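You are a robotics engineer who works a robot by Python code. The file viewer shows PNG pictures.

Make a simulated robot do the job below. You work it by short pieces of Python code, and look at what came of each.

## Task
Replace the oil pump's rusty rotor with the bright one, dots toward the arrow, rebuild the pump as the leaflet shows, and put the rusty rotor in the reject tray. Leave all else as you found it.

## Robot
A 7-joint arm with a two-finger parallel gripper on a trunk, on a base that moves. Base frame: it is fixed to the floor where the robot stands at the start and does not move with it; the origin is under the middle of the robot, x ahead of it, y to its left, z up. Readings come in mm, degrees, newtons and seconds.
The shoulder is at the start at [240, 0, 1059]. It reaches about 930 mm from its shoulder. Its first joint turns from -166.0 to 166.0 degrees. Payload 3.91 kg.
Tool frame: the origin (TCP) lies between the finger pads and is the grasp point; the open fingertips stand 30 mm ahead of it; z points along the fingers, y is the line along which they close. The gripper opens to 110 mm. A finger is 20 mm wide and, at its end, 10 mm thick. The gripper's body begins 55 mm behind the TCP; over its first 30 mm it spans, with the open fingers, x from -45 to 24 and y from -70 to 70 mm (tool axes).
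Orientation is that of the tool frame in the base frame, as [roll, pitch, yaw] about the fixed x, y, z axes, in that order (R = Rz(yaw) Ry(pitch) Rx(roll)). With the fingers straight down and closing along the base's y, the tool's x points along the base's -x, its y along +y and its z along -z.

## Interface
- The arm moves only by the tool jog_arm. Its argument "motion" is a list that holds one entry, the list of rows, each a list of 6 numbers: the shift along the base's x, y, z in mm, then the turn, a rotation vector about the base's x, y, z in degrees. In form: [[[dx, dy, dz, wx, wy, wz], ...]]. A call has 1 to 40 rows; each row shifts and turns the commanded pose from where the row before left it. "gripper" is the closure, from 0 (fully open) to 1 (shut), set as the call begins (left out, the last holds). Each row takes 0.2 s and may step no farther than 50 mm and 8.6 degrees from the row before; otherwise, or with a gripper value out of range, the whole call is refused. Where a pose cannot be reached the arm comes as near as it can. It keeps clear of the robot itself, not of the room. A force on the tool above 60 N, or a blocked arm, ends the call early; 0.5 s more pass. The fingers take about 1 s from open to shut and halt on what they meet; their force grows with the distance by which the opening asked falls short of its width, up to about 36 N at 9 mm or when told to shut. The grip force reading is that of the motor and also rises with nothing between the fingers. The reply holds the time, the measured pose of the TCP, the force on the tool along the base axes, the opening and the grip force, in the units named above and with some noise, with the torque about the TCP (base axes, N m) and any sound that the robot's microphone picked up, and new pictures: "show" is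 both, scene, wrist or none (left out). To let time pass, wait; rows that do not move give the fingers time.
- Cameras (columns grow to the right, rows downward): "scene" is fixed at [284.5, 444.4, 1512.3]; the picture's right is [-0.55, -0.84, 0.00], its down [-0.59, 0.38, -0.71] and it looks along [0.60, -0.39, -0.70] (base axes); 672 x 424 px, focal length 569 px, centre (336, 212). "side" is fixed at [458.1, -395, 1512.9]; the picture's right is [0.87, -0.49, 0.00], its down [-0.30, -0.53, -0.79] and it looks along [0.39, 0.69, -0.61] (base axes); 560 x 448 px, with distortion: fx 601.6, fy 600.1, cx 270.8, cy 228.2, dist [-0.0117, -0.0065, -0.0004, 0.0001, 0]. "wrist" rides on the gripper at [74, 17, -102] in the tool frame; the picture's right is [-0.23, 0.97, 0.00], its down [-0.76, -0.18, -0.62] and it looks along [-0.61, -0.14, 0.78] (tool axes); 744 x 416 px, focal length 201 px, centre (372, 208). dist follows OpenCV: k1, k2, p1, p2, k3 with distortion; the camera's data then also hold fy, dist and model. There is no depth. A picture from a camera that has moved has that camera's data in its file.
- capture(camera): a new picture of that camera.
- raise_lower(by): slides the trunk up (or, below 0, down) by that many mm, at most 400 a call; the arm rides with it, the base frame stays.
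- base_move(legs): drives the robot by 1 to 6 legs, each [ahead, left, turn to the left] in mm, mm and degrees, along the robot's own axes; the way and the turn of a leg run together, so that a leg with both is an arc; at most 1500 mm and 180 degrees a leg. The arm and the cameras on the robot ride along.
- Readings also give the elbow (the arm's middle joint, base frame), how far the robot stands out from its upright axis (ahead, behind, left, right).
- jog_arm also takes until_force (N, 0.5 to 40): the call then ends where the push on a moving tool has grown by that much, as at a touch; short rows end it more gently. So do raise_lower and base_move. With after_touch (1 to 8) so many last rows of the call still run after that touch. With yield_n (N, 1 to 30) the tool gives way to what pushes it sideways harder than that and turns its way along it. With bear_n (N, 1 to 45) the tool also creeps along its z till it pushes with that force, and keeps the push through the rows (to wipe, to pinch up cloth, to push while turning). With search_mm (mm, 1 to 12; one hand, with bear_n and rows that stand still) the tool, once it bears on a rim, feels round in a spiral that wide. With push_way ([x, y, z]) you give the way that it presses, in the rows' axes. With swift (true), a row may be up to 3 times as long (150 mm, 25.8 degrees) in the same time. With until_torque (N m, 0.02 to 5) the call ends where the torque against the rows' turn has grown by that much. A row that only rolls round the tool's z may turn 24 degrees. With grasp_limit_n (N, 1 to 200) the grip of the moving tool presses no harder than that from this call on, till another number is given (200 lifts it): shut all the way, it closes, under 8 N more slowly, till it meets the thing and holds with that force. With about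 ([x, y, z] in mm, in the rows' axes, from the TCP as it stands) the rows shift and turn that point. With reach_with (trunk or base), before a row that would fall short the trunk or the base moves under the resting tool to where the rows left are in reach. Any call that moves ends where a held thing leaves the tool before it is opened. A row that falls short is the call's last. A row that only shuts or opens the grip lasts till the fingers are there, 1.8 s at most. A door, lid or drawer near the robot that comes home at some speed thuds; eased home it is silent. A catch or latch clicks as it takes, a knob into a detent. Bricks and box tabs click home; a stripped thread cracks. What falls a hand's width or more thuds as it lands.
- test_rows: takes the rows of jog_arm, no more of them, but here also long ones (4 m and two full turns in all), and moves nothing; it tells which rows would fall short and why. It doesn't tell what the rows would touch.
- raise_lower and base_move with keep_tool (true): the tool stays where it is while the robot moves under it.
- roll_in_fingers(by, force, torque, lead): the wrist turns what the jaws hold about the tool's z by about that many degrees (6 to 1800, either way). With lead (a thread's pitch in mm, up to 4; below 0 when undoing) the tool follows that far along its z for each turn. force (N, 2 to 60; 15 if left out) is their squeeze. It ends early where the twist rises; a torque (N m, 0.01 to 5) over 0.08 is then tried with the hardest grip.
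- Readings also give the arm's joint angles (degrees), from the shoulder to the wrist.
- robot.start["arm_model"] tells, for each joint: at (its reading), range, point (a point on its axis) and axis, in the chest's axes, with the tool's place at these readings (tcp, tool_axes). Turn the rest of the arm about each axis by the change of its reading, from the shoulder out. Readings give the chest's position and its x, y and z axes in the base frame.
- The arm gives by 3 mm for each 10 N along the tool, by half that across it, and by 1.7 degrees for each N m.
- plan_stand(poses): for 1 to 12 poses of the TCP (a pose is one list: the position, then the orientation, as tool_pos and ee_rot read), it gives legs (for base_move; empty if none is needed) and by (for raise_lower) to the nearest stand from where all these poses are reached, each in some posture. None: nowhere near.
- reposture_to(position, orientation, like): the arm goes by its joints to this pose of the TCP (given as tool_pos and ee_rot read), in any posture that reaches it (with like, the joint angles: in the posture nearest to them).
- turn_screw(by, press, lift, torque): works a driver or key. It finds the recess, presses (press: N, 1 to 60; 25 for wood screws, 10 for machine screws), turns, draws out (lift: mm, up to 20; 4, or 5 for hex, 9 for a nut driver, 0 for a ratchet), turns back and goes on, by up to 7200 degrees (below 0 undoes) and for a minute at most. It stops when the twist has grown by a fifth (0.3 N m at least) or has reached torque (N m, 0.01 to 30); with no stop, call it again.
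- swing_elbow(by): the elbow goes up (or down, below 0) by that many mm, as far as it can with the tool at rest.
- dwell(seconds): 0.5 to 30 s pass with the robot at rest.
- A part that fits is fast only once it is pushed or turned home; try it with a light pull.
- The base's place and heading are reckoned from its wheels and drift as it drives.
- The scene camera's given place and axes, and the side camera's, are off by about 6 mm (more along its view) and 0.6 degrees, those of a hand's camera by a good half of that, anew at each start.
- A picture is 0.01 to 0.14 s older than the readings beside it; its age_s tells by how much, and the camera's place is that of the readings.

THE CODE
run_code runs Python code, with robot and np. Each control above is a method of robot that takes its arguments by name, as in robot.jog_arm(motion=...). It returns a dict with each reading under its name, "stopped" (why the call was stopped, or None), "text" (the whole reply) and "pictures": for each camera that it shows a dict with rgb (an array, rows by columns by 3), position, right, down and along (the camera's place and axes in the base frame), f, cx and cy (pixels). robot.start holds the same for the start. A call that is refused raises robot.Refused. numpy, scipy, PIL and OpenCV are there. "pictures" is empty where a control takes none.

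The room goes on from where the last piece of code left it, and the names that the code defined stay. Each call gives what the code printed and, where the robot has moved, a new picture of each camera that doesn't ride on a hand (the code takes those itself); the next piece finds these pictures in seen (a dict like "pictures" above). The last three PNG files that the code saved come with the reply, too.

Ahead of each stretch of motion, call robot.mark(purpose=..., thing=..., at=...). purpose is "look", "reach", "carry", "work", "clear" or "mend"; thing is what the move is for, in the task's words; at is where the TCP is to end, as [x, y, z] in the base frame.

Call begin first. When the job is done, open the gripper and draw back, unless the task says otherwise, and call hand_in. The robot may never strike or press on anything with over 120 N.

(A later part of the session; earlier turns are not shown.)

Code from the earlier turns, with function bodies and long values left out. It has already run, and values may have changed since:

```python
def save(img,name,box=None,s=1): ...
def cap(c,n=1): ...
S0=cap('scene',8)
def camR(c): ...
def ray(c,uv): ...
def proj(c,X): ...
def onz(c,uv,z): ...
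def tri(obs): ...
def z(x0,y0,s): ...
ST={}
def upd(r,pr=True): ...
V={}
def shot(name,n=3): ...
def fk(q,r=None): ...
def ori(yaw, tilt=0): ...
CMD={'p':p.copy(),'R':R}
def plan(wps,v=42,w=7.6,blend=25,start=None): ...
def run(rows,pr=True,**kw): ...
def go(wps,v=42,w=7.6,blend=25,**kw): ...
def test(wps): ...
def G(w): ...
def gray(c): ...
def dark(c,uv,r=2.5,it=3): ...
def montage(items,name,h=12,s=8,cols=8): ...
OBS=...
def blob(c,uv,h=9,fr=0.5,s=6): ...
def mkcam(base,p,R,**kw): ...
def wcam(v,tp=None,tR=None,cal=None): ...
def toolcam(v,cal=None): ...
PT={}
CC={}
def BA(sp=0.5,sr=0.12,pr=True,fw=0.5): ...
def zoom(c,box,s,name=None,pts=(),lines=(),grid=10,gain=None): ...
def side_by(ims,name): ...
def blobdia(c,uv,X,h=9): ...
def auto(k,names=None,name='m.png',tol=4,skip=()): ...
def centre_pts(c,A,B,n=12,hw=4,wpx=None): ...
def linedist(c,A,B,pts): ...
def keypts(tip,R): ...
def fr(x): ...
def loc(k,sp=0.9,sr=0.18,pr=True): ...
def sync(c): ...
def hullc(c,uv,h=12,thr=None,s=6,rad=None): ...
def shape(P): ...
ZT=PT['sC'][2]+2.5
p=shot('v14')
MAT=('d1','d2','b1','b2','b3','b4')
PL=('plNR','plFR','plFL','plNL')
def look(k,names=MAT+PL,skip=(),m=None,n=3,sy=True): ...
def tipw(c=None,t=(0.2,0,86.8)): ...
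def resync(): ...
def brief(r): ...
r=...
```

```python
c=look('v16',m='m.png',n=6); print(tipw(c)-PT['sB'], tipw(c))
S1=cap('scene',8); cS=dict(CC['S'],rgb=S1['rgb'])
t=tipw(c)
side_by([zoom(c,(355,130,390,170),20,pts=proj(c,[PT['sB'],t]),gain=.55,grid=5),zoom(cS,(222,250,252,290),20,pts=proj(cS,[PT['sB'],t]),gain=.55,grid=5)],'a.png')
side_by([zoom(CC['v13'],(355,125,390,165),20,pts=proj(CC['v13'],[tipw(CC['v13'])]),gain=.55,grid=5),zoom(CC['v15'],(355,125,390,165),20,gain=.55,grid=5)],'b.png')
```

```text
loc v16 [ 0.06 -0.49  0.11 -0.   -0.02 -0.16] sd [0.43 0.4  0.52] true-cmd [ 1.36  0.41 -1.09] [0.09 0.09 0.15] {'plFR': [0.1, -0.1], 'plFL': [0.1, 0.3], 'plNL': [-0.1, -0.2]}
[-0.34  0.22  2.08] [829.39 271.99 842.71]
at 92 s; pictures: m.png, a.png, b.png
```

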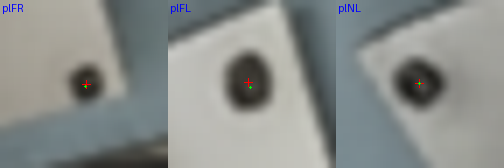

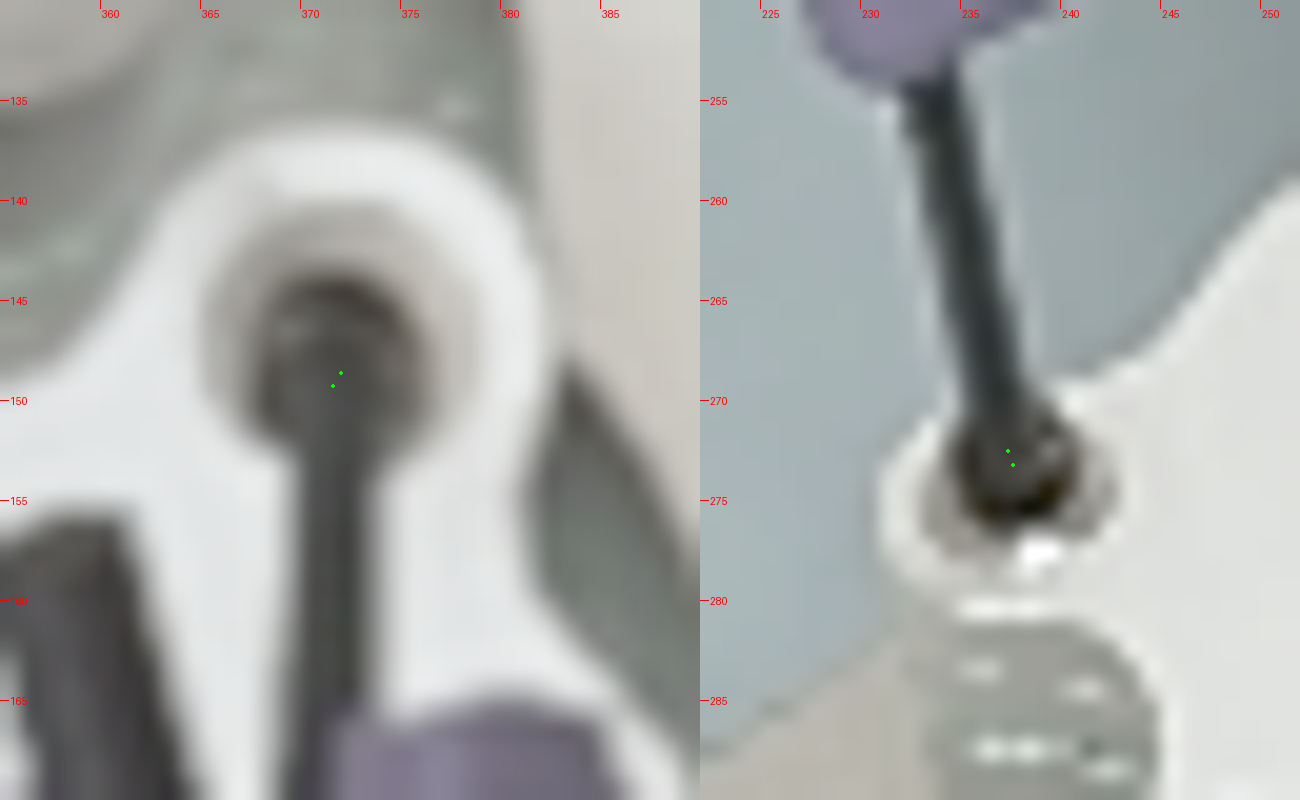

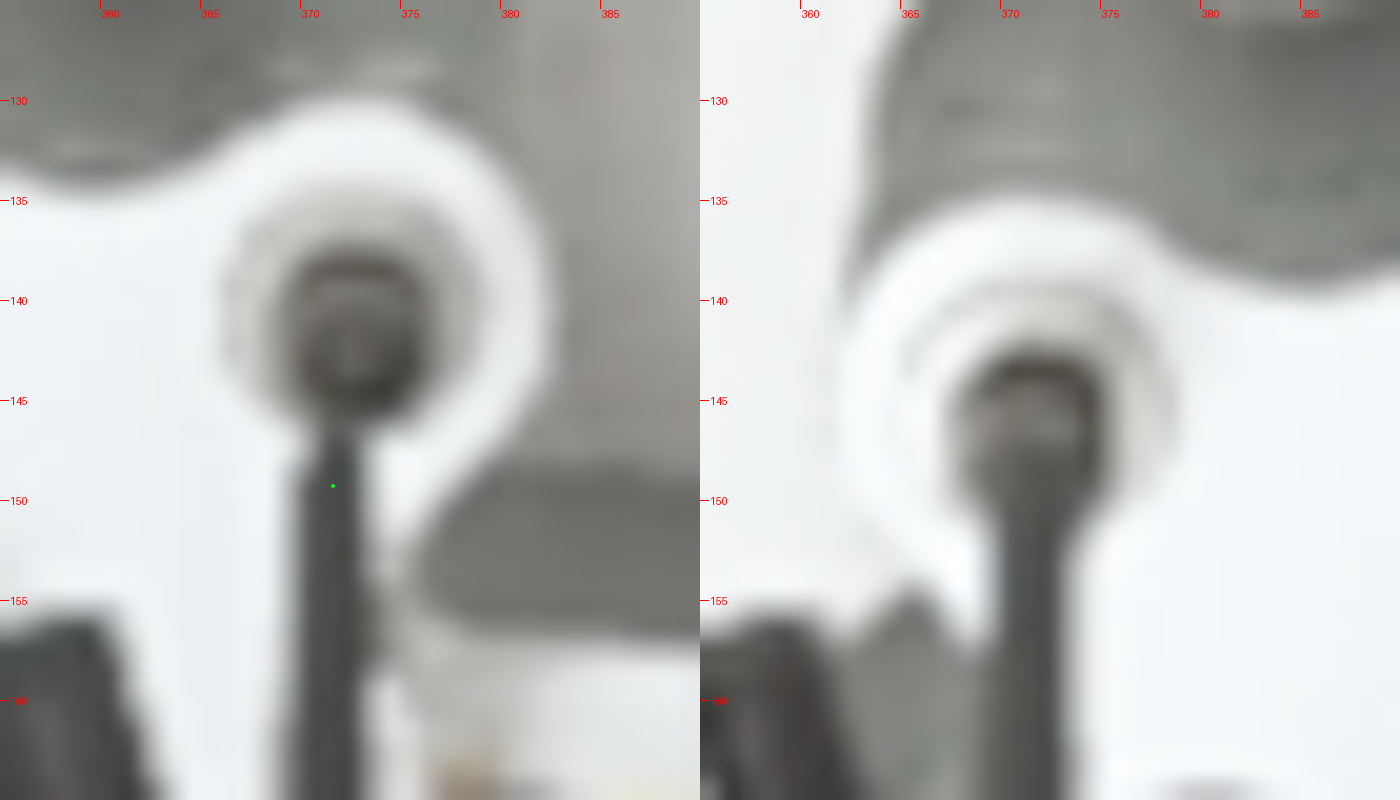

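```python
t=tipw(c); d=PT['sB']-t
go([([*PT['sB'][:2],ZT+4+86.8],ori(50,0))],v=20)
r=upd(robot.turn_screw(by=-6,press=10,lift=0)); resync()
```

```text
time_s: 93.6 | tool_pos: [829.6, 272.5, 928.1] | ee_rot: [-179.7, 0.4, 50.0] | contact_force: [-0.4, -0.1, -3.9] | torque: [0.01, 0.08, 0.09] | gripper_width: 4.5 | grip_force: 36.3 | joint angles: [31.0, 103.4, -85.8, 119.1, -75.8, 87.2, 37.9] | joints allow a turn about the tool's z of: [140.0, -210.0]
   cmd [829.72 271.77 933.94] read-cmd [-0.12  0.73 -5.84] fk-cmd [-0.06  0.45 -3.54] rot [-0.11  0.49 -0.  ] [-0.08  0.49  0.18] STOP None
time_s: 111.3 | tool_pos: [829.1, 272.5, 928.3] | ee_rot: [179.5, -0.5, 61.2] | contact_force: [0.1, 0.0, 2.0] | torque: [0.01, 0.04, 0.02] | gripper_width: 4.5 | grip_force: 36.1 | joint angles: [31.2, 103.0, -85.4, 120.1, -77.1, 87.3, 27.8] | turned: -4.0
at 111 s; pictures: scene, side
```

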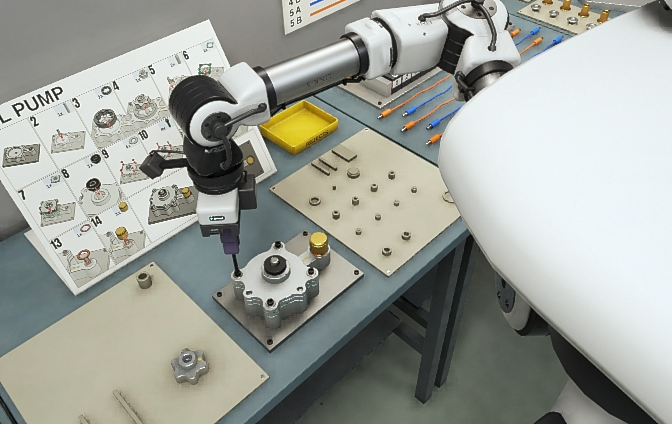

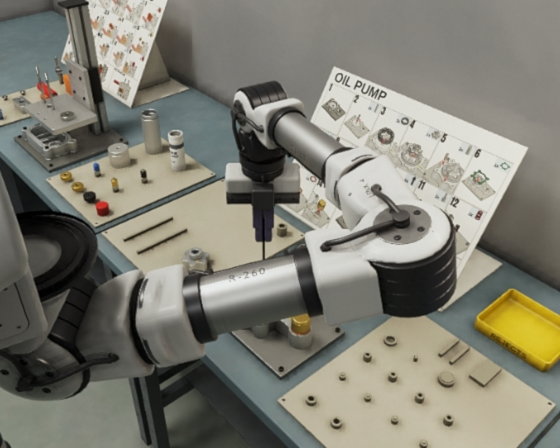

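```python
for i,a in enumerate([3,3,4,6,10,15,20]):
    r=run([[0,0,0,0,0,a/2]]*2+[[0,0,0,0,0,0]],bear_n=6,pr=False); brief(r)
```

```text
112.2 [829.5, 272.6, 928.3] [179.8, -0.2, 64.0] F [0.1, -0.1, 4.7] T [-0.04, 0.04, 0.01] w 4.5 None []
113.1 [829.4, 272.5, 928.3] [179.6, -0.4, 67.1] F [-0.2, -0.3, 2.4] T [-0.02, 0.01, -0.04] w 4.5 None []
113.9 [829.2, 272.4, 928.3] [179.7, -0.4, 71.0] F [0.1, -0.8, 2.6] T [-0.01, -0.01, -0.09] w 4.5 None []
114.8 [829.4, 272.6, 928.4] [179.6, -0.1, 77.4] F [0.2, 0.2, 4.0] T [0.03, 0.01, -0.03] w 4.5 None []
115.7 [829.2, 272.4, 928.4] [179.5, -0.4, 87.0] F [1.1, 0.2, 5.8] T [0.04, -0.05, -0.03] w 4.5 None []
116.5 [829.3, 272.5, 928.4] [179.6, -0.1, 101.8] F [0.3, 0.0, 3.7] T [0.03, -0.01, 0.0] w 4.5 None []
117.3 [829.5, 272.0, 928.4] [179.6, -0.3, 122.2] F [0.1, 0.4, 2.1] T [-0.05, -0.01, 0.03] w 4.5 None []
at 117 s; pictures: scene, side
```

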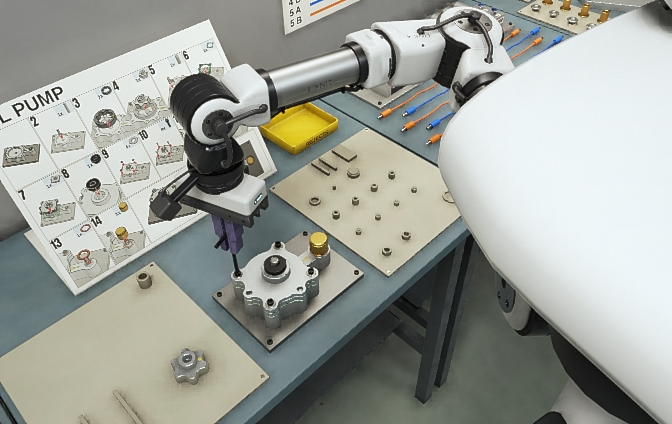

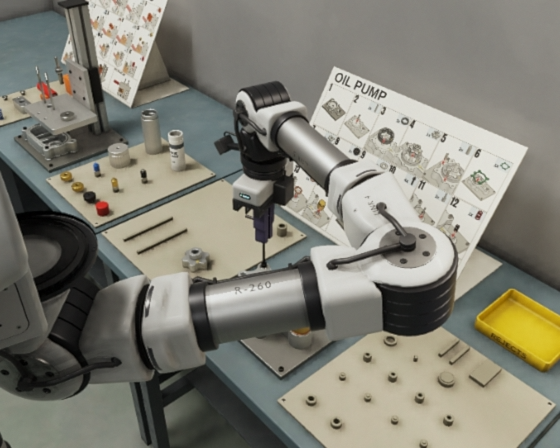

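```python
resync()
robot.mark(purpose='work',thing='undo cover screw, near left',at=[*PT['sA'][:2],ZT+84])
r=run([[0,0,2,0,0,0],[0,0,4,0,0,0],[0,0,4,0,0,0]],pr=False); brief(r)
if r['tool_pos'][2]>934:
    resync()
    go([([*(PT['sA'][:2]*.85+PT['sB'][:2]*.15),ZT+11+86.8],ori(60,0)),([*PT['sA'][:2],ZT+5+86.8],ori(50,0))],blend=6)
    c=look('v17',m='m.png'); print(tipw(c)-PT['sA'])
    zoom(c,(330,115,420,215),8,'a.png',pts=proj(c,[PT['sA']]),lines=[proj(toolcam(p),[[0,0,87],[0,0,-5],[34,0,-5]])],gain=.8)
```

```text
118.1 [827.6, 272.4, 937.4] [179.6, -0.3, 122.3] F [-0.2, 0.4, 0.2] T [-0.01, 0.01, -0.02] w 4.5 None []
time_s: 120.6 | tool_pos: [757.0, 256.5, 935.0] | ee_rot: [-179.5, 0.2, 50.1] | contact_force: [0.0, -0.3, -0.2] | torque: [0.02, -0.01, 0.0] | gripper_width: 4.5 | grip_force: 36.3 | joint angles: [35.2, 107.7, -83.2, 132.2, -72.0, 82.9, 46.8] | joints allow a turn about the tool's z of: [130.0, -220.0]
   cmd [755.18 256.58 934.94] read-cmd [ 1.82 -0.08  0.06] fk-cmd [ 0.67 -0.67  0.22] rot [0.17 0.51 0.1 ] [ 0.13  0.37 -0.01] STOP None
loc v17 [-0.34 -0.03 -1.09 -0.   -0.12  0.1 ] sd [0.37 0.28 0.42] true-cmd [ 1.47 -0.11 -1.03] [0.16 0.39 0.2 ] {'d1': [-0.1, -0.3], 'b1': [-0.0, 0.2], 'b2': [-0.2, 0.2], 'b3': [0.1, -0.2], 'b4': [0.3, -0.2], 'plNR': [-0.1, 0.0], 'plFR': [0.1, 0.1], 'plFL': [0.2, 0.2], 'plNL': [-0.2, -0.2]}
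[1.01 0.29 6.45]
at 121 s; pictures: scene, side, m.png, a.png
```

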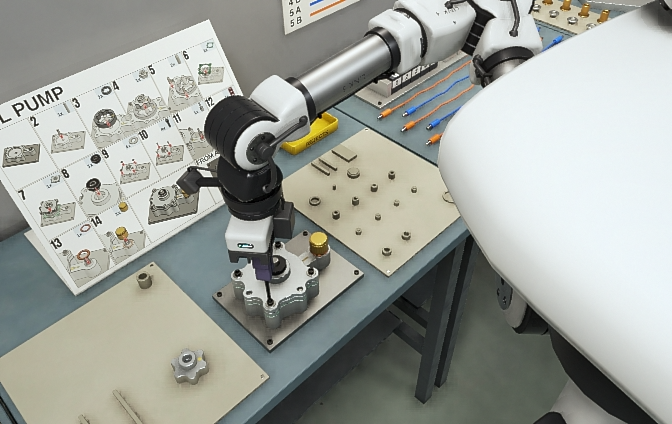

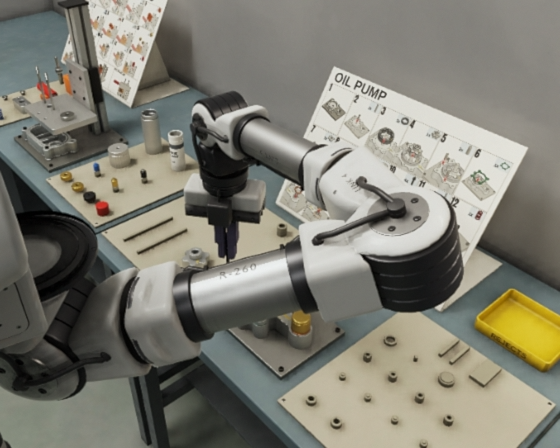

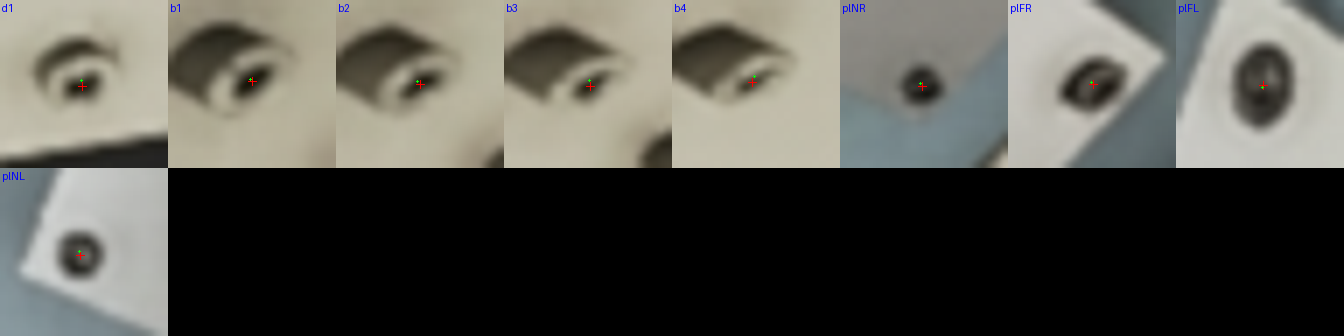

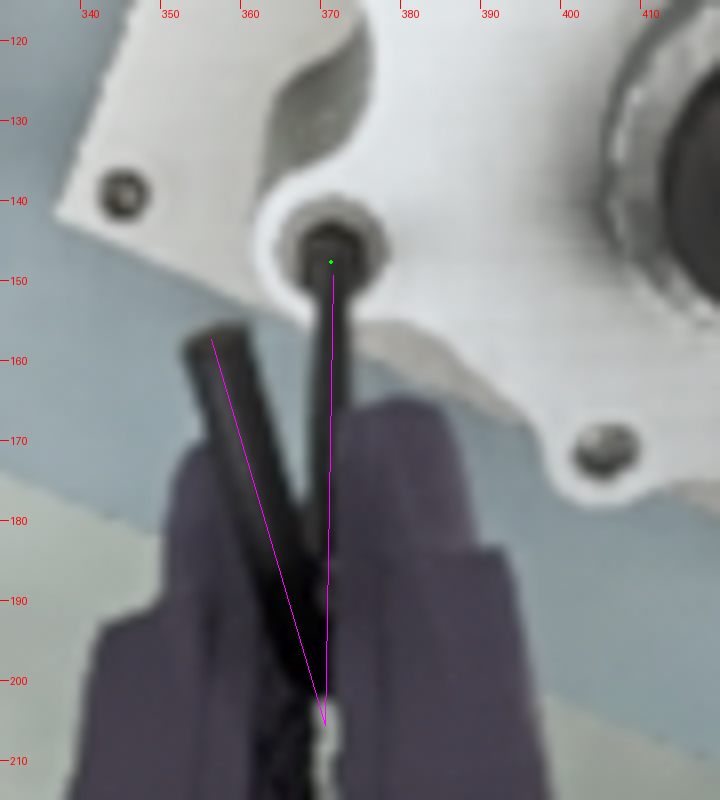

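```python
r=upd(robot.turn_screw(by=-2,press=10,lift=0)); resync()
for i,a in enumerate([3,3,3,4,6,10,15]):
    r=run([[0,0,0,0,0,a/2]]*2+[[0,0,0,0,0,0]],bear_n=6,pr=False); brief(r)
```

```text
Traceback (most recent call last):
  File "code39", line 2, in <module>
    r=upd(robot.turn_screw(by=-2,press=10,lift=0)); resync()
          ~~~~~~~~~~~~~~~~^^^^^^^^^^^^^^^^^^^^^^^
Refused: too small a turn
at 121 s; pictures: none, as the robot has not moved
```

```python
r=upd(robot.turn_screw(by=-6,press=10,lift=0)); resync()
for i,a in enumerate([3,3,3,4,6,10,15]):
    r=run([[0,0,0,0,0,a/2]]*2+[[0,0,0,0,0,0]],bear_n=6,pr=False); brief(r)
```

```text
time_s: 137.0 | tool_pos: [754.3, 256.1, 928.3] | ee_rot: [179.9, -0.5, 75.2] | contact_force: [-0.3, -0.6, 4.4] | torque: [-0.07, 0.01, -0.03] | gripper_width: 4.5 | grip_force: 35.7 | joint angles: [34.9, 105.0, -82.8, 133.1, -74.5, 84.6, 23.1] | turned: -5.0
137.9 [754.3, 256.0, 928.3] [179.7, -0.5, 78.0] F [-0.4, 0.2, 7.9] T [0.0, 0.03, -0.06] w 4.5 None []
138.7 [754.3, 256.0, 928.3] [179.7, -0.5, 81.0] F [-0.1, 0.3, 5.0] T [0.02, 0.04, -0.04] w 4.5 None []
139.6 [754.5, 256.2, 928.3] [179.7, -0.4, 83.8] F [0.1, -0.1, 8.3] T [0.05, 0.0, -0.05] w 4.5 None []
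140.4 [754.5, 256.0, 928.4] [179.8, -0.4, 87.8] F [-0.1, 0.0, 5.4] T [0.02, 0.02, -0.05] w 4.5 None []
141.2 [754.5, 255.9, 928.4] [179.7, -0.5, 94.0] F [-0.4, 0.1, 4.4] T [0.02, 0.05, -0.07] w 4.5 None []
142.3 [754.2, 255.6, 928.1] [179.9, -0.4, 104.0] F [-0.5, 1.2, 5.0] T [0.05, 0.02, -0.1] w 4.5 None []
143.1 [754.2, 255.4, 928.1] [179.9, -0.3, 118.9] F [-0.2, 1.0, 4.6] T [0.02, 0.0, -0.08] w 4.5 None []
at 143 s; pictures: scene, side
```

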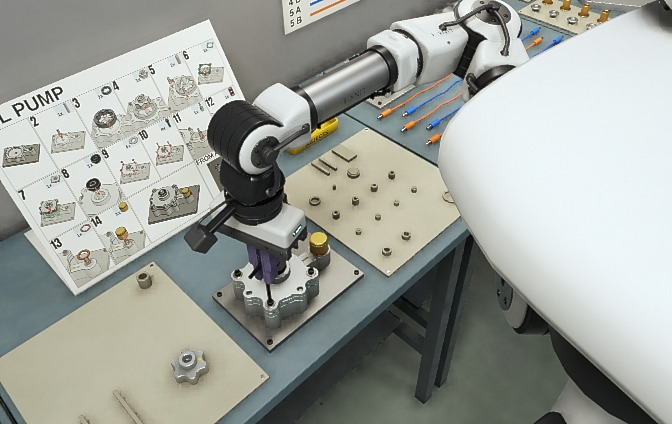

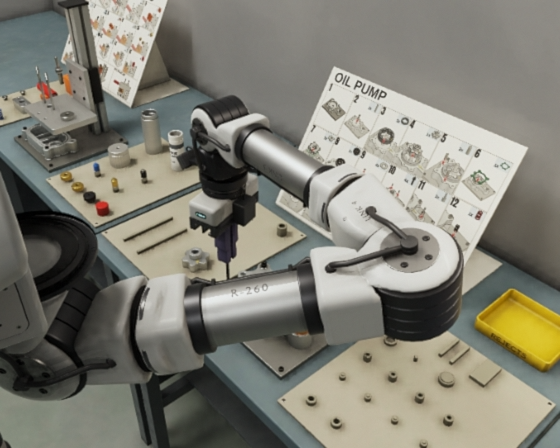

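```python
for i,a in enumerate([20,20,24]):
    r=run([[0,0,0,0,0,a/3]]*3+[[0,0,0,0,0,0]],bear_n=6,pr=False); brief(r)
p=shot('v18'); zoom(p,(330,115,420,215),8,'a.png',lines=[proj(toolcam(p),[[0,0,87],[0,0,-5],[34,0,-5]])],gain=.8)
```

```text
144.3 [754.3, 255.5, 928.1] [179.9, -0.4, 139.1] F [0.3, -0.1, 5.3] T [0.04, 0.04, -0.02] w 4.5 None []
145.5 [754.2, 255.4, 928.2] [179.8, -0.3, 159.1] F [-0.2, -0.2, 4.1] T [0.0, 0.07, -0.03] w 4.5 None []
146.5 [754.3, 255.8, 928.2] [179.9, -0.3, -176.9] F [-0.4, 0.7, 4.6] T [0.06, 0.02, -0.07] w 4.5 None []
at 147 s; pictures: scene, side, a.png
```

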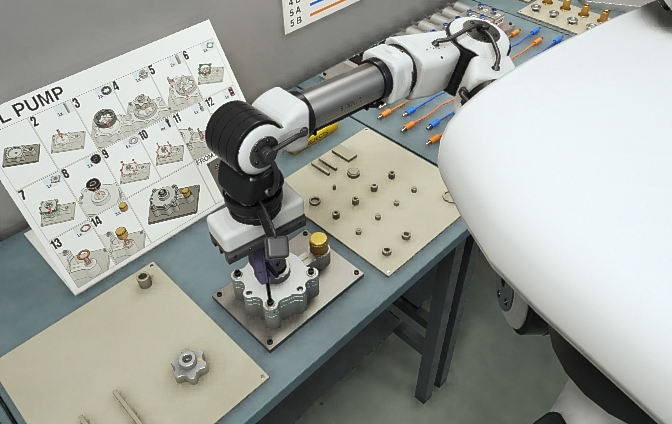

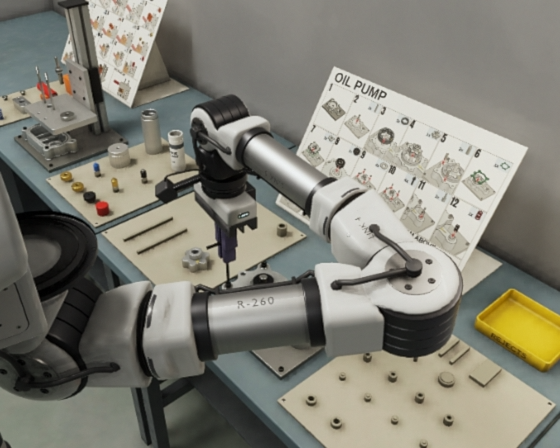

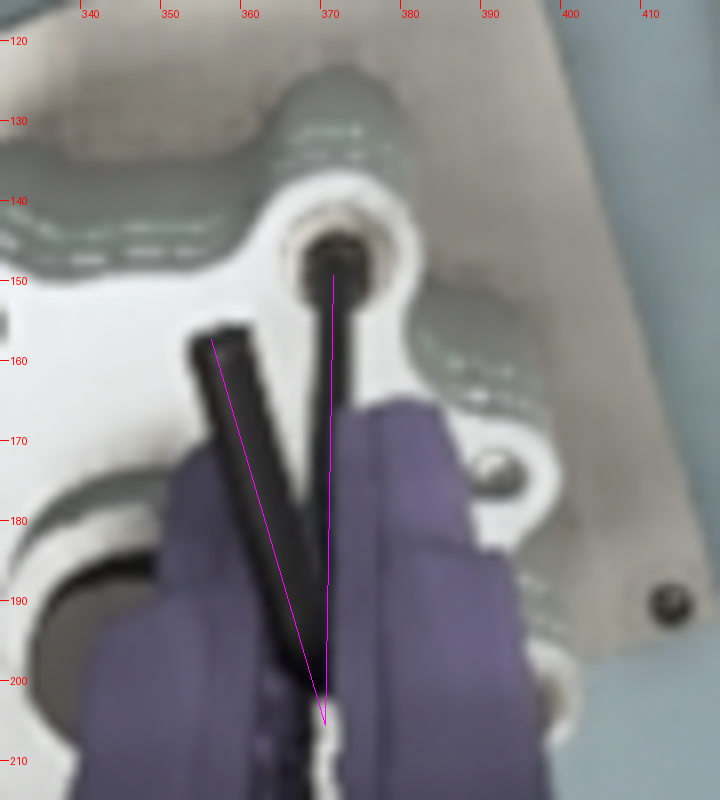

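```python
resync()
robot.mark(purpose='work',thing='undo cover screw, near right',at=[*PT['sD'][:2],ZT+84])
r=run([[0,0,2,0,0,0],[0,0,4,0,0,0],[0,0,4,0,0,0]],pr=False); brief(r)
if r['tool_pos'][2]>934:
    resync()
    go([([*(PT['sD'][:2]*.85+PT['sA'][:2]*.15),ZT+11+86.8],ori(70,0)),([*PT['sD'][:2],ZT+5+86.8],ori(55,0))],blend=6,w=8)
    c=look('v19'); print(tipw(c)-PT['sD'])
    S1=cap('scene',8)
    side_by([zoom(S0,(228,234,328,312),8,grid=0),zoom(S1,(228,234,328,312),8,grid=0)],'b.png')
    zoom(c,(330,115,420,215),8,'a.png',pts=proj(c,[PT['sD']]),lines=[proj(toolcam(p),[[0,0,87],[0,0,-5],[34,0,-5]])],gain=.8)
```

```text
147.5 [754.8, 258.2, 937.4] [-179.8, -0.4, -177.0] F [-0.1, 0.0, -0.2] T [-0.02, 0.0, -0.01] w 4.5 None []
time_s: 151.5 | tool_pos: [774.2, 176.0, 933.0] | ee_rot: [-180.0, 0.0, 55.0] | contact_force: [-0.9, -0.5, 0.3] | torque: [0.0, 0.01, -0.02] | gripper_width: 4.5 | grip_force: 36.5 | joint angles: [51.0, 108.2, -81.8, 136.1, -71.4, 82.4, 29.9] | joints allow a turn about the tool's z of: [140.0, -200.0]
   cmd [771.21 178.2  934.94] read-cmd [ 2.99 -2.2  -1.94] fk-cmd [ 0.92 -2.55  0.21] rot [-0.  0.  0.] [0.08 0.12 0.13] STOP None
loc v19 [-0.99 -0.34  0.82  0.1   0.09 -0.01] sd [0.39 0.31 0.33] true-cmd [ 2.   -2.54 -1.12] [ 0.1   0.09 -0.01] {'d1': [0.1, -0.1], 'd2': [0.0, -0.2], 'b1': [-0.1, 0.0], 'b2': [-0.2, 0.1], 'b3': [0.3, -0.1], 'b4': [-0.0, -0.0], 'plNR': [0.1, 0.1], 'plFR': [0.1, 0.3], 'plNL': [-0.2, -0.1]}
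[ 1.98 -2.22  6.33]
at 151 s; pictures: scene, side, b.png, a.png
```

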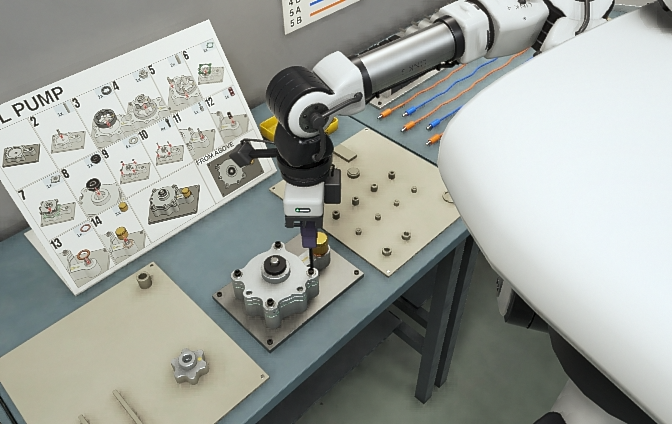

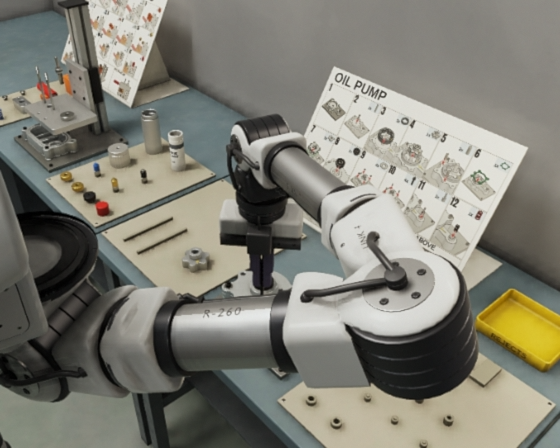

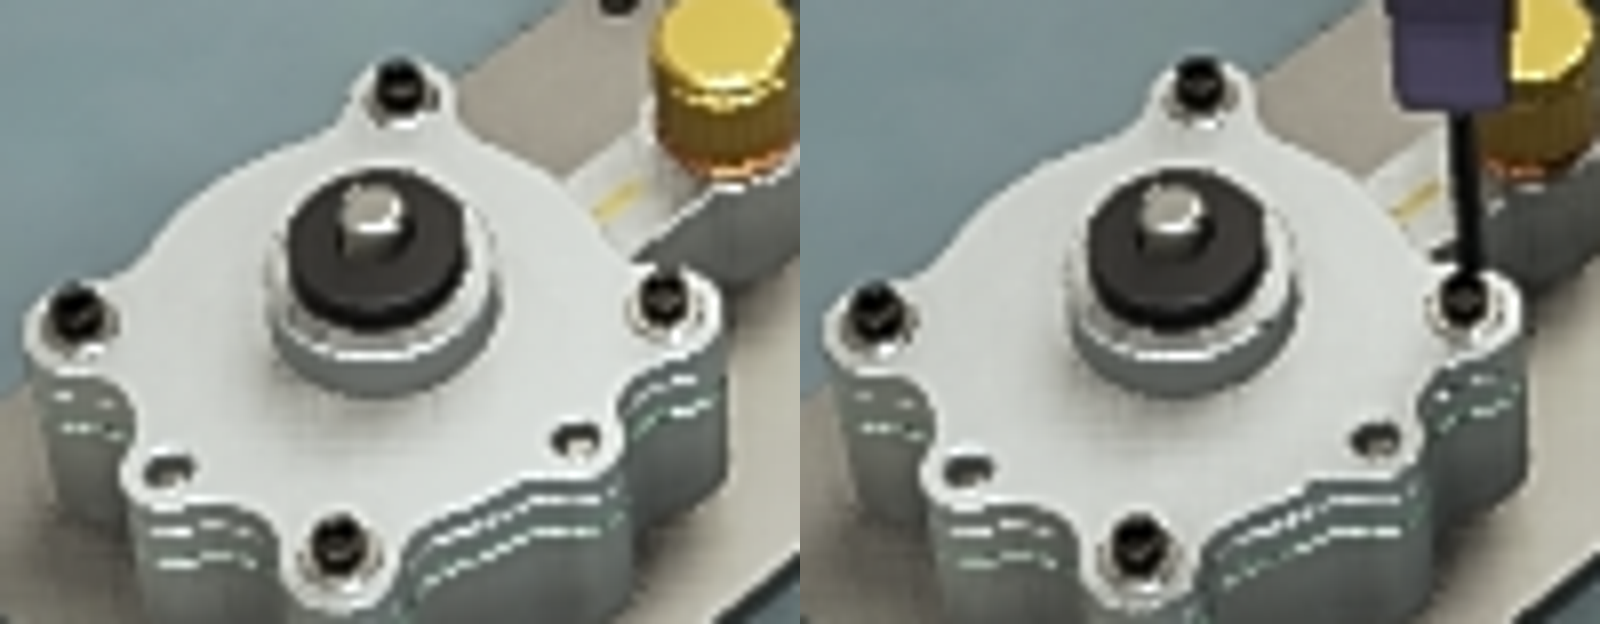

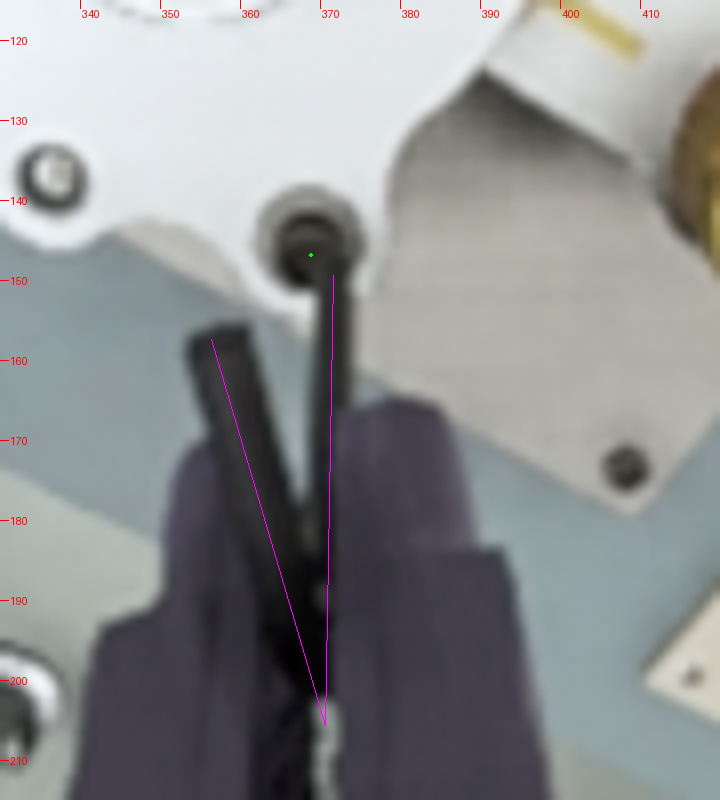

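```python
d=PT['sD']-tipw(c)+[-0.3,0.2,0]
run([[d[0],d[1],0,0,0,0]],pr=False)
r=upd(robot.turn_screw(by=-120,press=10,lift=5)); resync()
c=look('v20'); print(tipw(c)-PT['sD'])
zoom(c,(330,115,420,215),8,'a.png',pts=proj(c,[PT['sD']]),lines=[proj(toolcam(p),[[0,0,87],[0,0,-5],[34,0,-5]])],gain=.8)
```

```text
time_s: 201.8 | tool_pos: [770.8, 176.7, 929.1] | ee_rot: [178.9, -0.7, -161.4] | contact_force: [0.4, -0.1, 0.0] | torque: [-0.01, -0.01, -0.01] | gripper_width: 4.5 | grip_force: 36.5 | joint angles: [48.6, 93.8, -77.0, 135.9, -77.0, 95.4, -110.2] | turned: -118.0
loc v20 [ 2.22 -0.21  0.21  0.15 -0.15  0.01] sd [0.36 0.35 0.33] true-cmd [ 2.22 -0.21  0.21] [ 0.15 -0.15  0.01] {'d1': [0.1, -0.1], 'd2': [0.0, 0.1], 'b1': [-0.1, 0.1], 'b2': [0.0, 0.0], 'b3': [-0.0, 0.1], 'b4': [0.2, 0.1], 'plNR': [-0.0, -0.2], 'plFR': [-0.1, -0.2], 'plFL': [-1.4, 0.7], 'plNL': [0.2, -0.2]}
[ 0.3  -0.31  1.85]
at 202 s; pictures: scene, side, a.png
```

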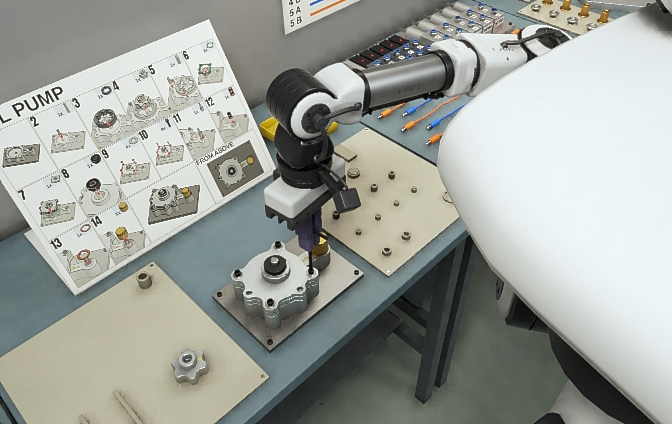

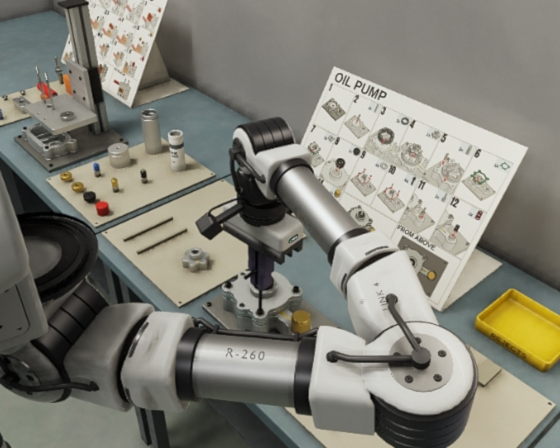

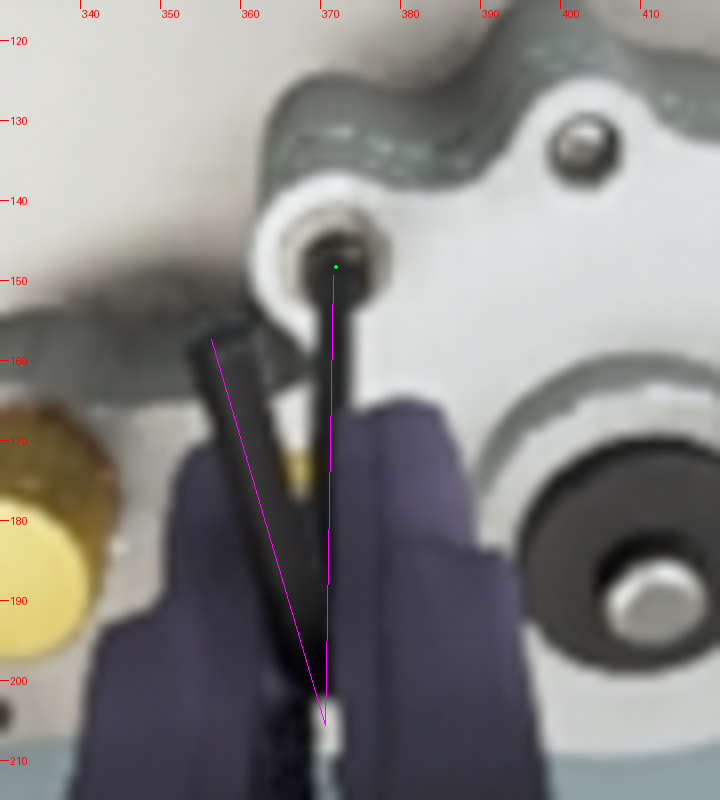

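```python
robot.mark(purpose='carry',thing='hex key to the empty tube',at=[907,386,869])
r=run([[0,0,2,0,0,0],[0,0,4,0,0,0],[0,0,6,0,0,0]],pr=False); brief(r)
KTIP=np.array([0.2,0,86.8])
Rh=ori(190,-8); ph=PT['sh']+[0,0,14]-Rh.apply(KTIP)
wps=[([776,182,972],ori(198,0)),([880,330,960],ori(193,-4)),(ph,Rh)]
t=test(wps)
if r['tool_pos'][2]>936 and 'every' in t['text']:
    go(wps,blend=20)
    c=look('v21',names=PL+MAT+('mat1FR',),m='m.png'); save(c['rgb'],'b.png',None,2)
    S1=cap('scene',8); cS=dict(CC['S'],rgb=S1['rgb'])
    side_by([zoom(c,(345,115,400,175),13,pts=proj(c,[PT['sh'],tipw(c)]),gain=.8,grid=5),zoom(cS,(122,240,167,300),13,pts=proj(cS,[PT['sh'],tipw(c)]),gain=.8,grid=5)],'a.png')
```

```text
202.9 [772.4, 177.1, 939.6] [178.9, -0.8, -161.4] F [1.1, -0.7, -0.1] T [-0.02, -0.02, 0.02] w 4.5 None []
every row is in reach
time_s: 205.1 | tool_pos: [923.1, 389.0, 907.4] | ee_rot: [-180.0, 7.7, -170.4] | contact_force: [-0.5, -0.3, -0.2] | torque: [0.01, 0.0, -0.04] | gripper_width: 4.5 | grip_force: 36.1 | joint angles: [11.1, 97.5, -89.0, 95.3, -89.9, 88.3, -105.3] | joints allow a turn about the tool's z of: [270.0, -60.0]
   cmd [923.12 388.11 907.53] read-cmd [-0.02  0.89 -0.13] fk-cmd [ 0.13  0.9  -0.45] rot [-0.05  0.3  -0.4 ] [-0.1   0.27 -0.48] STOP None
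loc v21 [ 0.91 -0.39  0.03  0.01 -0.06 -0.02] sd [0.39 0.31 0.75] true-cmd [ 0.89  0.51 -0.1 ] [-0.04  0.24 -0.42] {'plFL': [-0.0, 0.1], 'b1': [0.0, -0.0]}
at 205 s; pictures: scene, side, m.png, b.png, a.png
```

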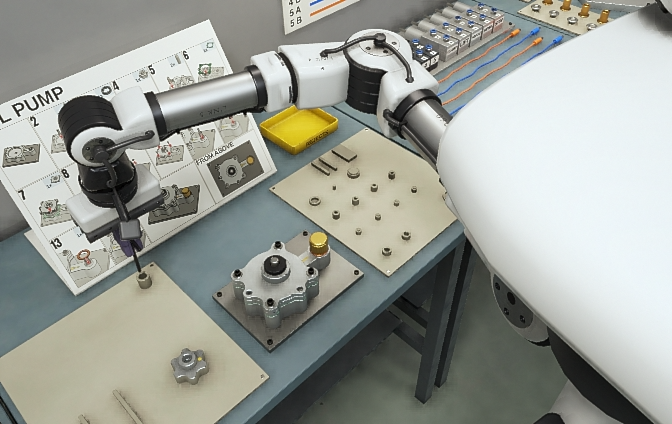

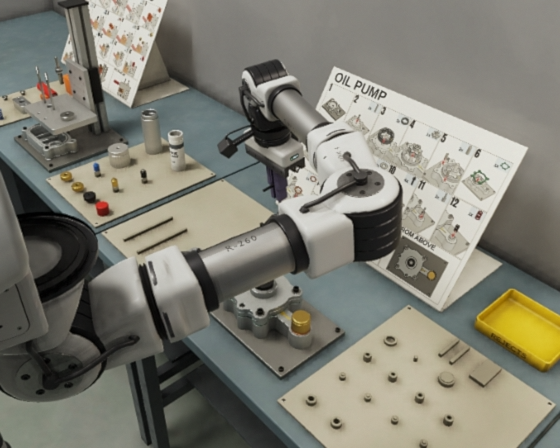

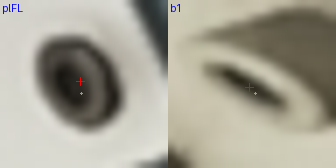

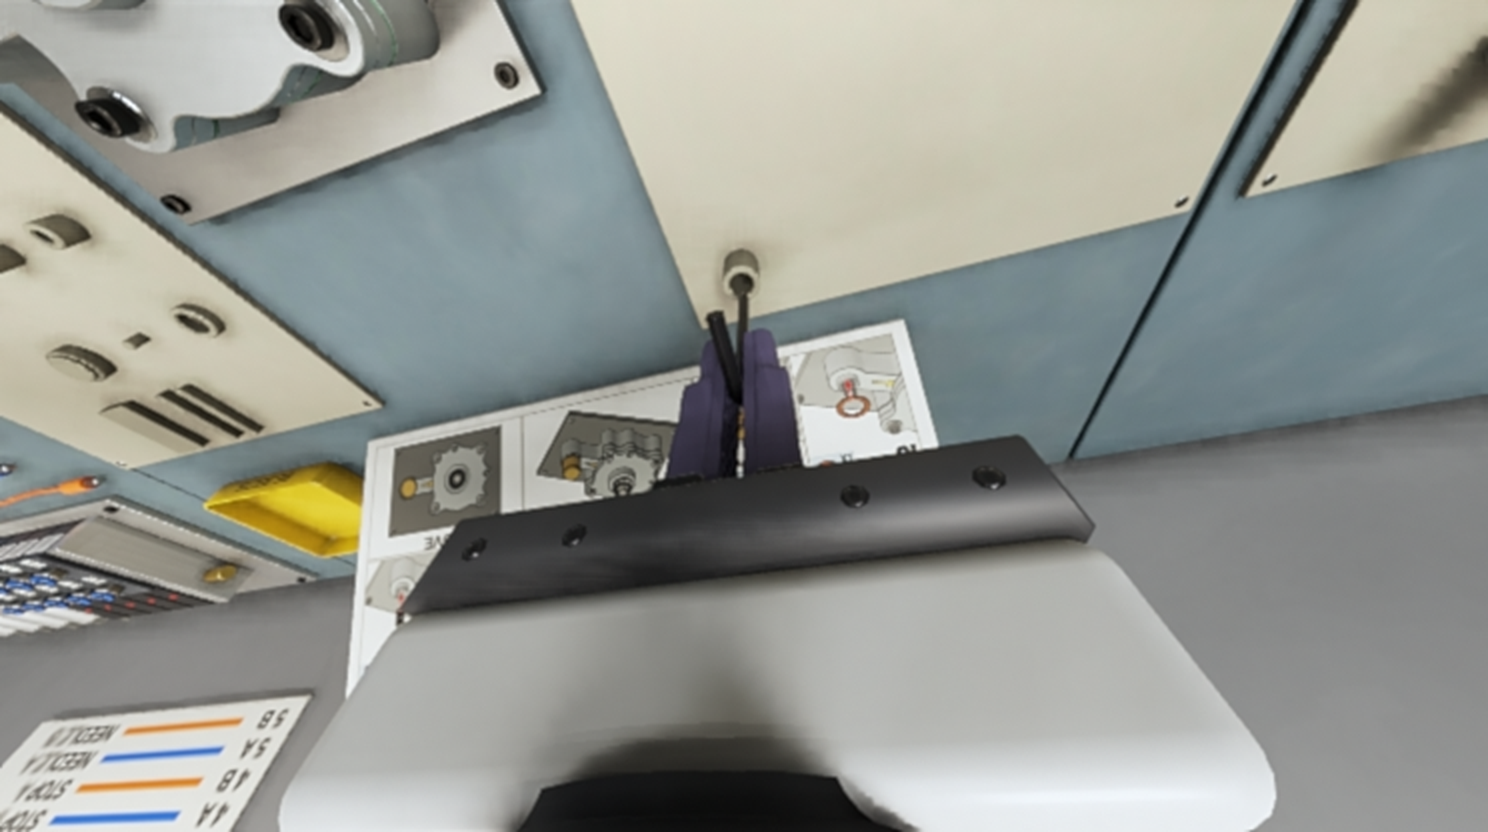

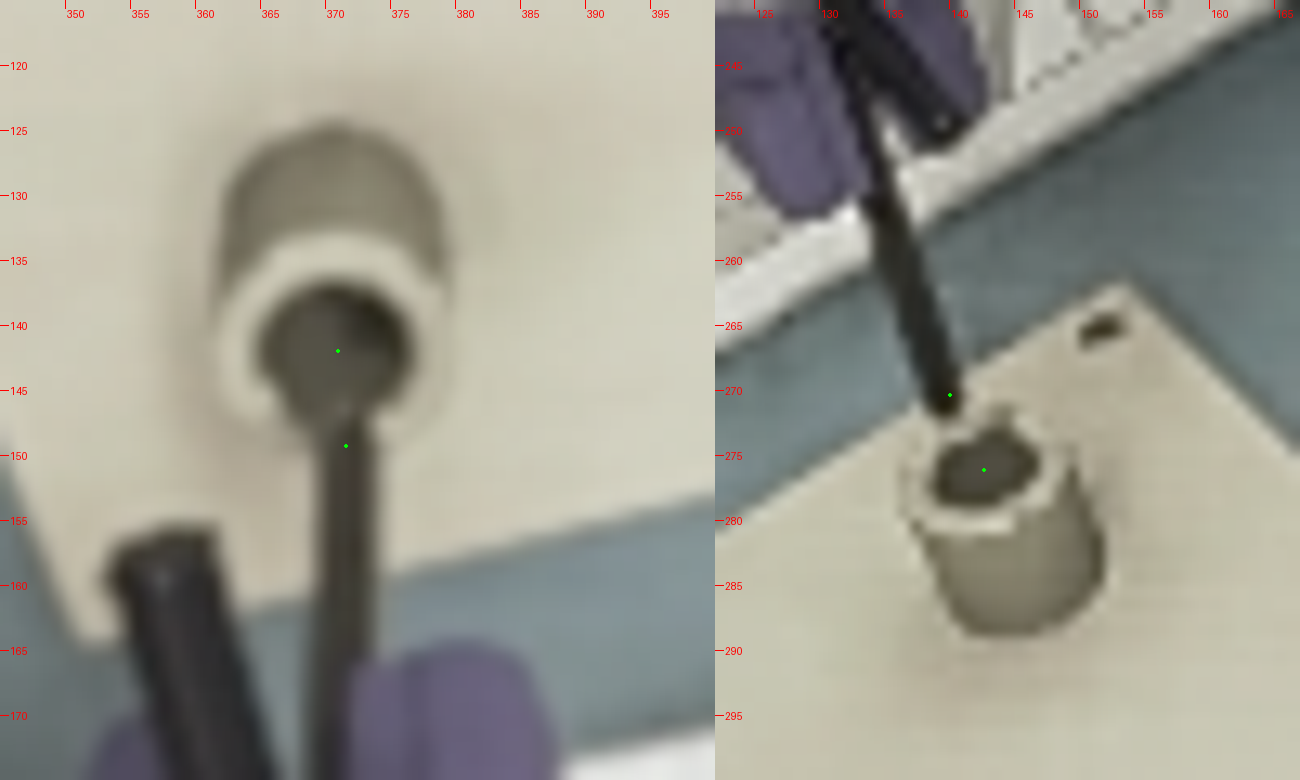

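```python
OBS['v21']['sh']=blob(V['v21'],(370.6,142),h=12,fr=.55)
sh=onz(c,(370.6,141.9),PT['sh'][2]); print(sh,PT['sh'])
hd=np.array([np.cos(np.radians(190)),np.sin(np.radians(190)),0])
R1=ori(190,-14); R2=ori(190,-19)
t1=sh+hd*2.2+[0,0,0]; t2=sh-hd*3.4+[0,0,-19.3]; t3=t2+R2.apply([0,0,2])
go([(t1-R1.apply(KTIP),R1),(t2-R2.apply(KTIP),R2),(t3-R2.apply(KTIP),R2)],v=5,w=2,blend=3,until_force=3)
c=look('v22',names=PL+MAT); print(tipw(c)-sh)
zoom(c,(340,115,410,215),8,'a.png',pts=proj(c,[sh,tipw(c)]),gain=.8,grid=5)
```

```text
[934.66 389.79 807.54] [934.82 390.17 807.54]
time_s: 207.7 | tool_pos: [909.4, 383.7, 870.8] | ee_rot: [180.0, 18.8, -169.9] | contact_force: [0.3, -0.4, 0.2] | torque: [0.01, -0.04, 0.03] | gripper_width: 4.5 | grip_force: 36.4 | joint angles: [13.7, 97.1, -94.0, 106.5, -103.0, 81.8, -95.6] | joints allow a turn about the tool's z of: [280.0, -70.0] | stopped in row 10: the force on the tool changed by as much as was asked; the commanded pose now lies on the row's line, as far along as the tool got
   cmd [911.01 385.62 868.49] read-cmd [-1.61 -1.92  2.31] fk-cmd [-1.26 -0.38  2.52] rot [-0.03  0.2   0.1 ] [0.1  0.31 0.04] STOP stopped in row 10: the force on the tool changed by as much as was asked; the commanded pose now lies on the row's line, as far along as the tool got
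loc v22 [0. 0. 0. 0. 0. 0.] sd [0.9 0.9 0.9] true-cmd [-1.61 -1.92  2.31] [-0.03  0.2   0.1 ] {}
[  2.09  -1.22 -18.98]
at 208 s; pictures: scene, side, a.png
```

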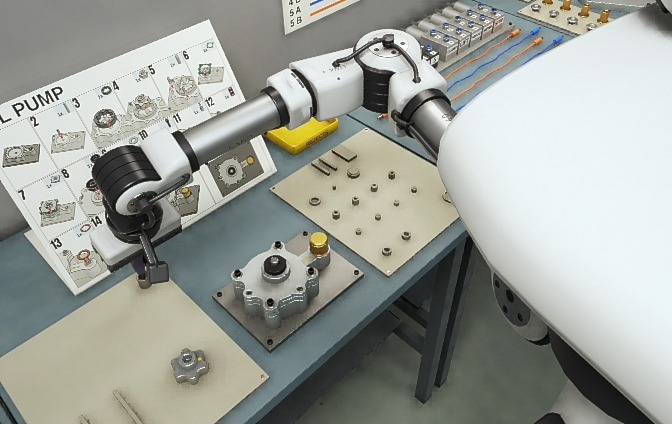

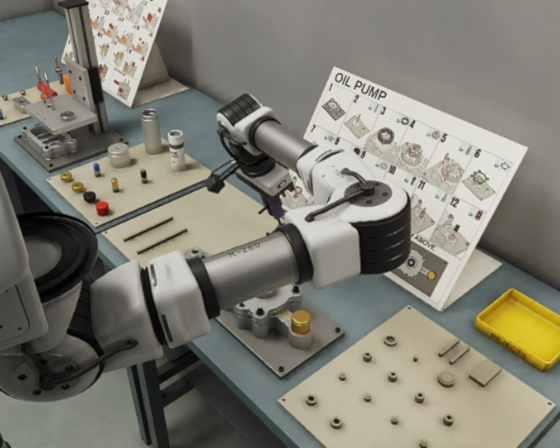

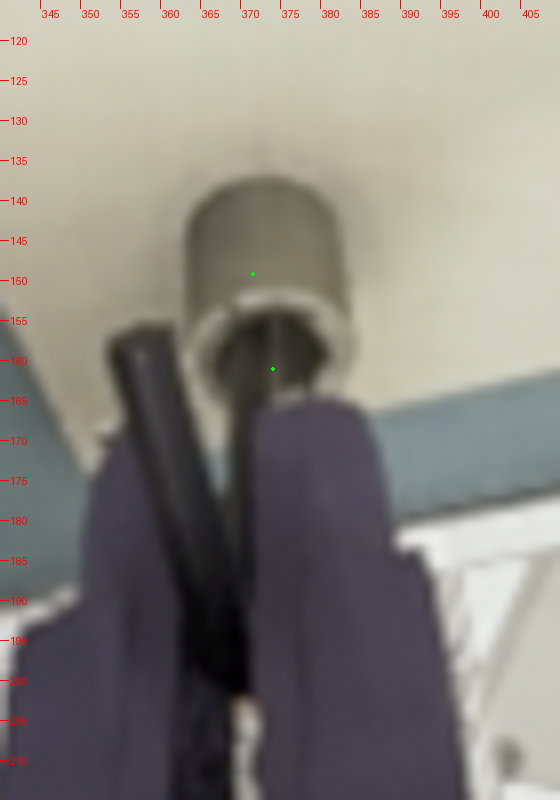

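```python
CMD['p']=ST['p']+np.array([0.5,0.8,0]); KPARK=(CMD['p'].copy(),CMD['R'])
robot.mark(purpose='clear',thing='hex key',at=(CMD['p']-45*CMD['R'].apply([0,0,1])).tolist())
run([[0,0,0,0,0,0]]*3,gripper=G(22))
p=shot('v23'); a=zoom(p,(330,115,420,225),7,gain=.8,lines=[proj(toolcam(p),[[0,0,87],[0,0,-5],[34,0,-5]])])
P0=CMD['p'].copy(); zt=CMD['R'].apply([0,0,1])
robot.mark(purpose='reach',thing='cover screw, far left',at=[*PT['sB'][:2],869])
go([(P0-50*zt,None),([850,310,915],ori(140,-6)),([*PT['sB'][:2],885],ori(100,0))],blend=18)
c=look('v24',m='m.png'); side_by([a,zoom(c,(330,115,420,225),7,gain=.8,pts=proj(c,[PT['sB']]))],'a.png'); save(c['rgb'],'b.png',None,2)
```

```text
time_s: 208.9 | tool_pos: [909.0, 384.2, 871.0] | ee_rot: [179.9, 18.7, -169.9] | contact_force: [-0.2, -0.4, -0.2] | mean force: [0.47, 0.32, -0.18] | torque: [0.02, -0.02, 0.03] | gripper_width: 22.3 | grip_force: 0.2 | joint angles: [13.7, 97.1, -94.1, 106.7, -103.1, 81.8, -95.4] | joints allow a turn about the tool's z of: [280.0, -70.0]
   cmd [909.9 384.5 870.8] read-cmd [-0.9 -0.3  0.2] fk-cmd [-1.19  0.58 -0.56] rot [0.08 0.12 0.03] [ 0.08  0.07 -0.05] STOP None
time_s: 212.2 | tool_pos: [828.1, 271.9, 884.8] | ee_rot: [-180.0, 0.0, 99.8] | contact_force: [-0.3, 0.4, 0.3] | torque: [0.01, -0.02, -0.04] | gripper_width: 22.3 | grip_force: 0.0 | joint angles: [30.7, 96.9, -88.2, 120.8, -83.2, 88.0, -10.0] | joints allow a turn about the tool's z of: [190.0, -160.0]
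   cmd [829.72 271.77 885.  ] read-cmd [-1.62  0.13 -0.2 ] fk-cmd [-2.65  0.3   0.23] rot [-0.  -0.  -0.2] [ 0.02 -0.05 -0.06] STOP None
loc v24 [ 0.58 -0.42  0.34 -0.02 -0.01  0.02] sd [0.34 0.34 0.54] true-cmd [-1.05 -0.28  0.14] [-0.02 -0.01 -0.18] {'plFL': [0.1, -0.0], 'plNL': [-0.0, 0.0]}
at 212 s; pictures: scene, side, m.png, a.png, b.png
```

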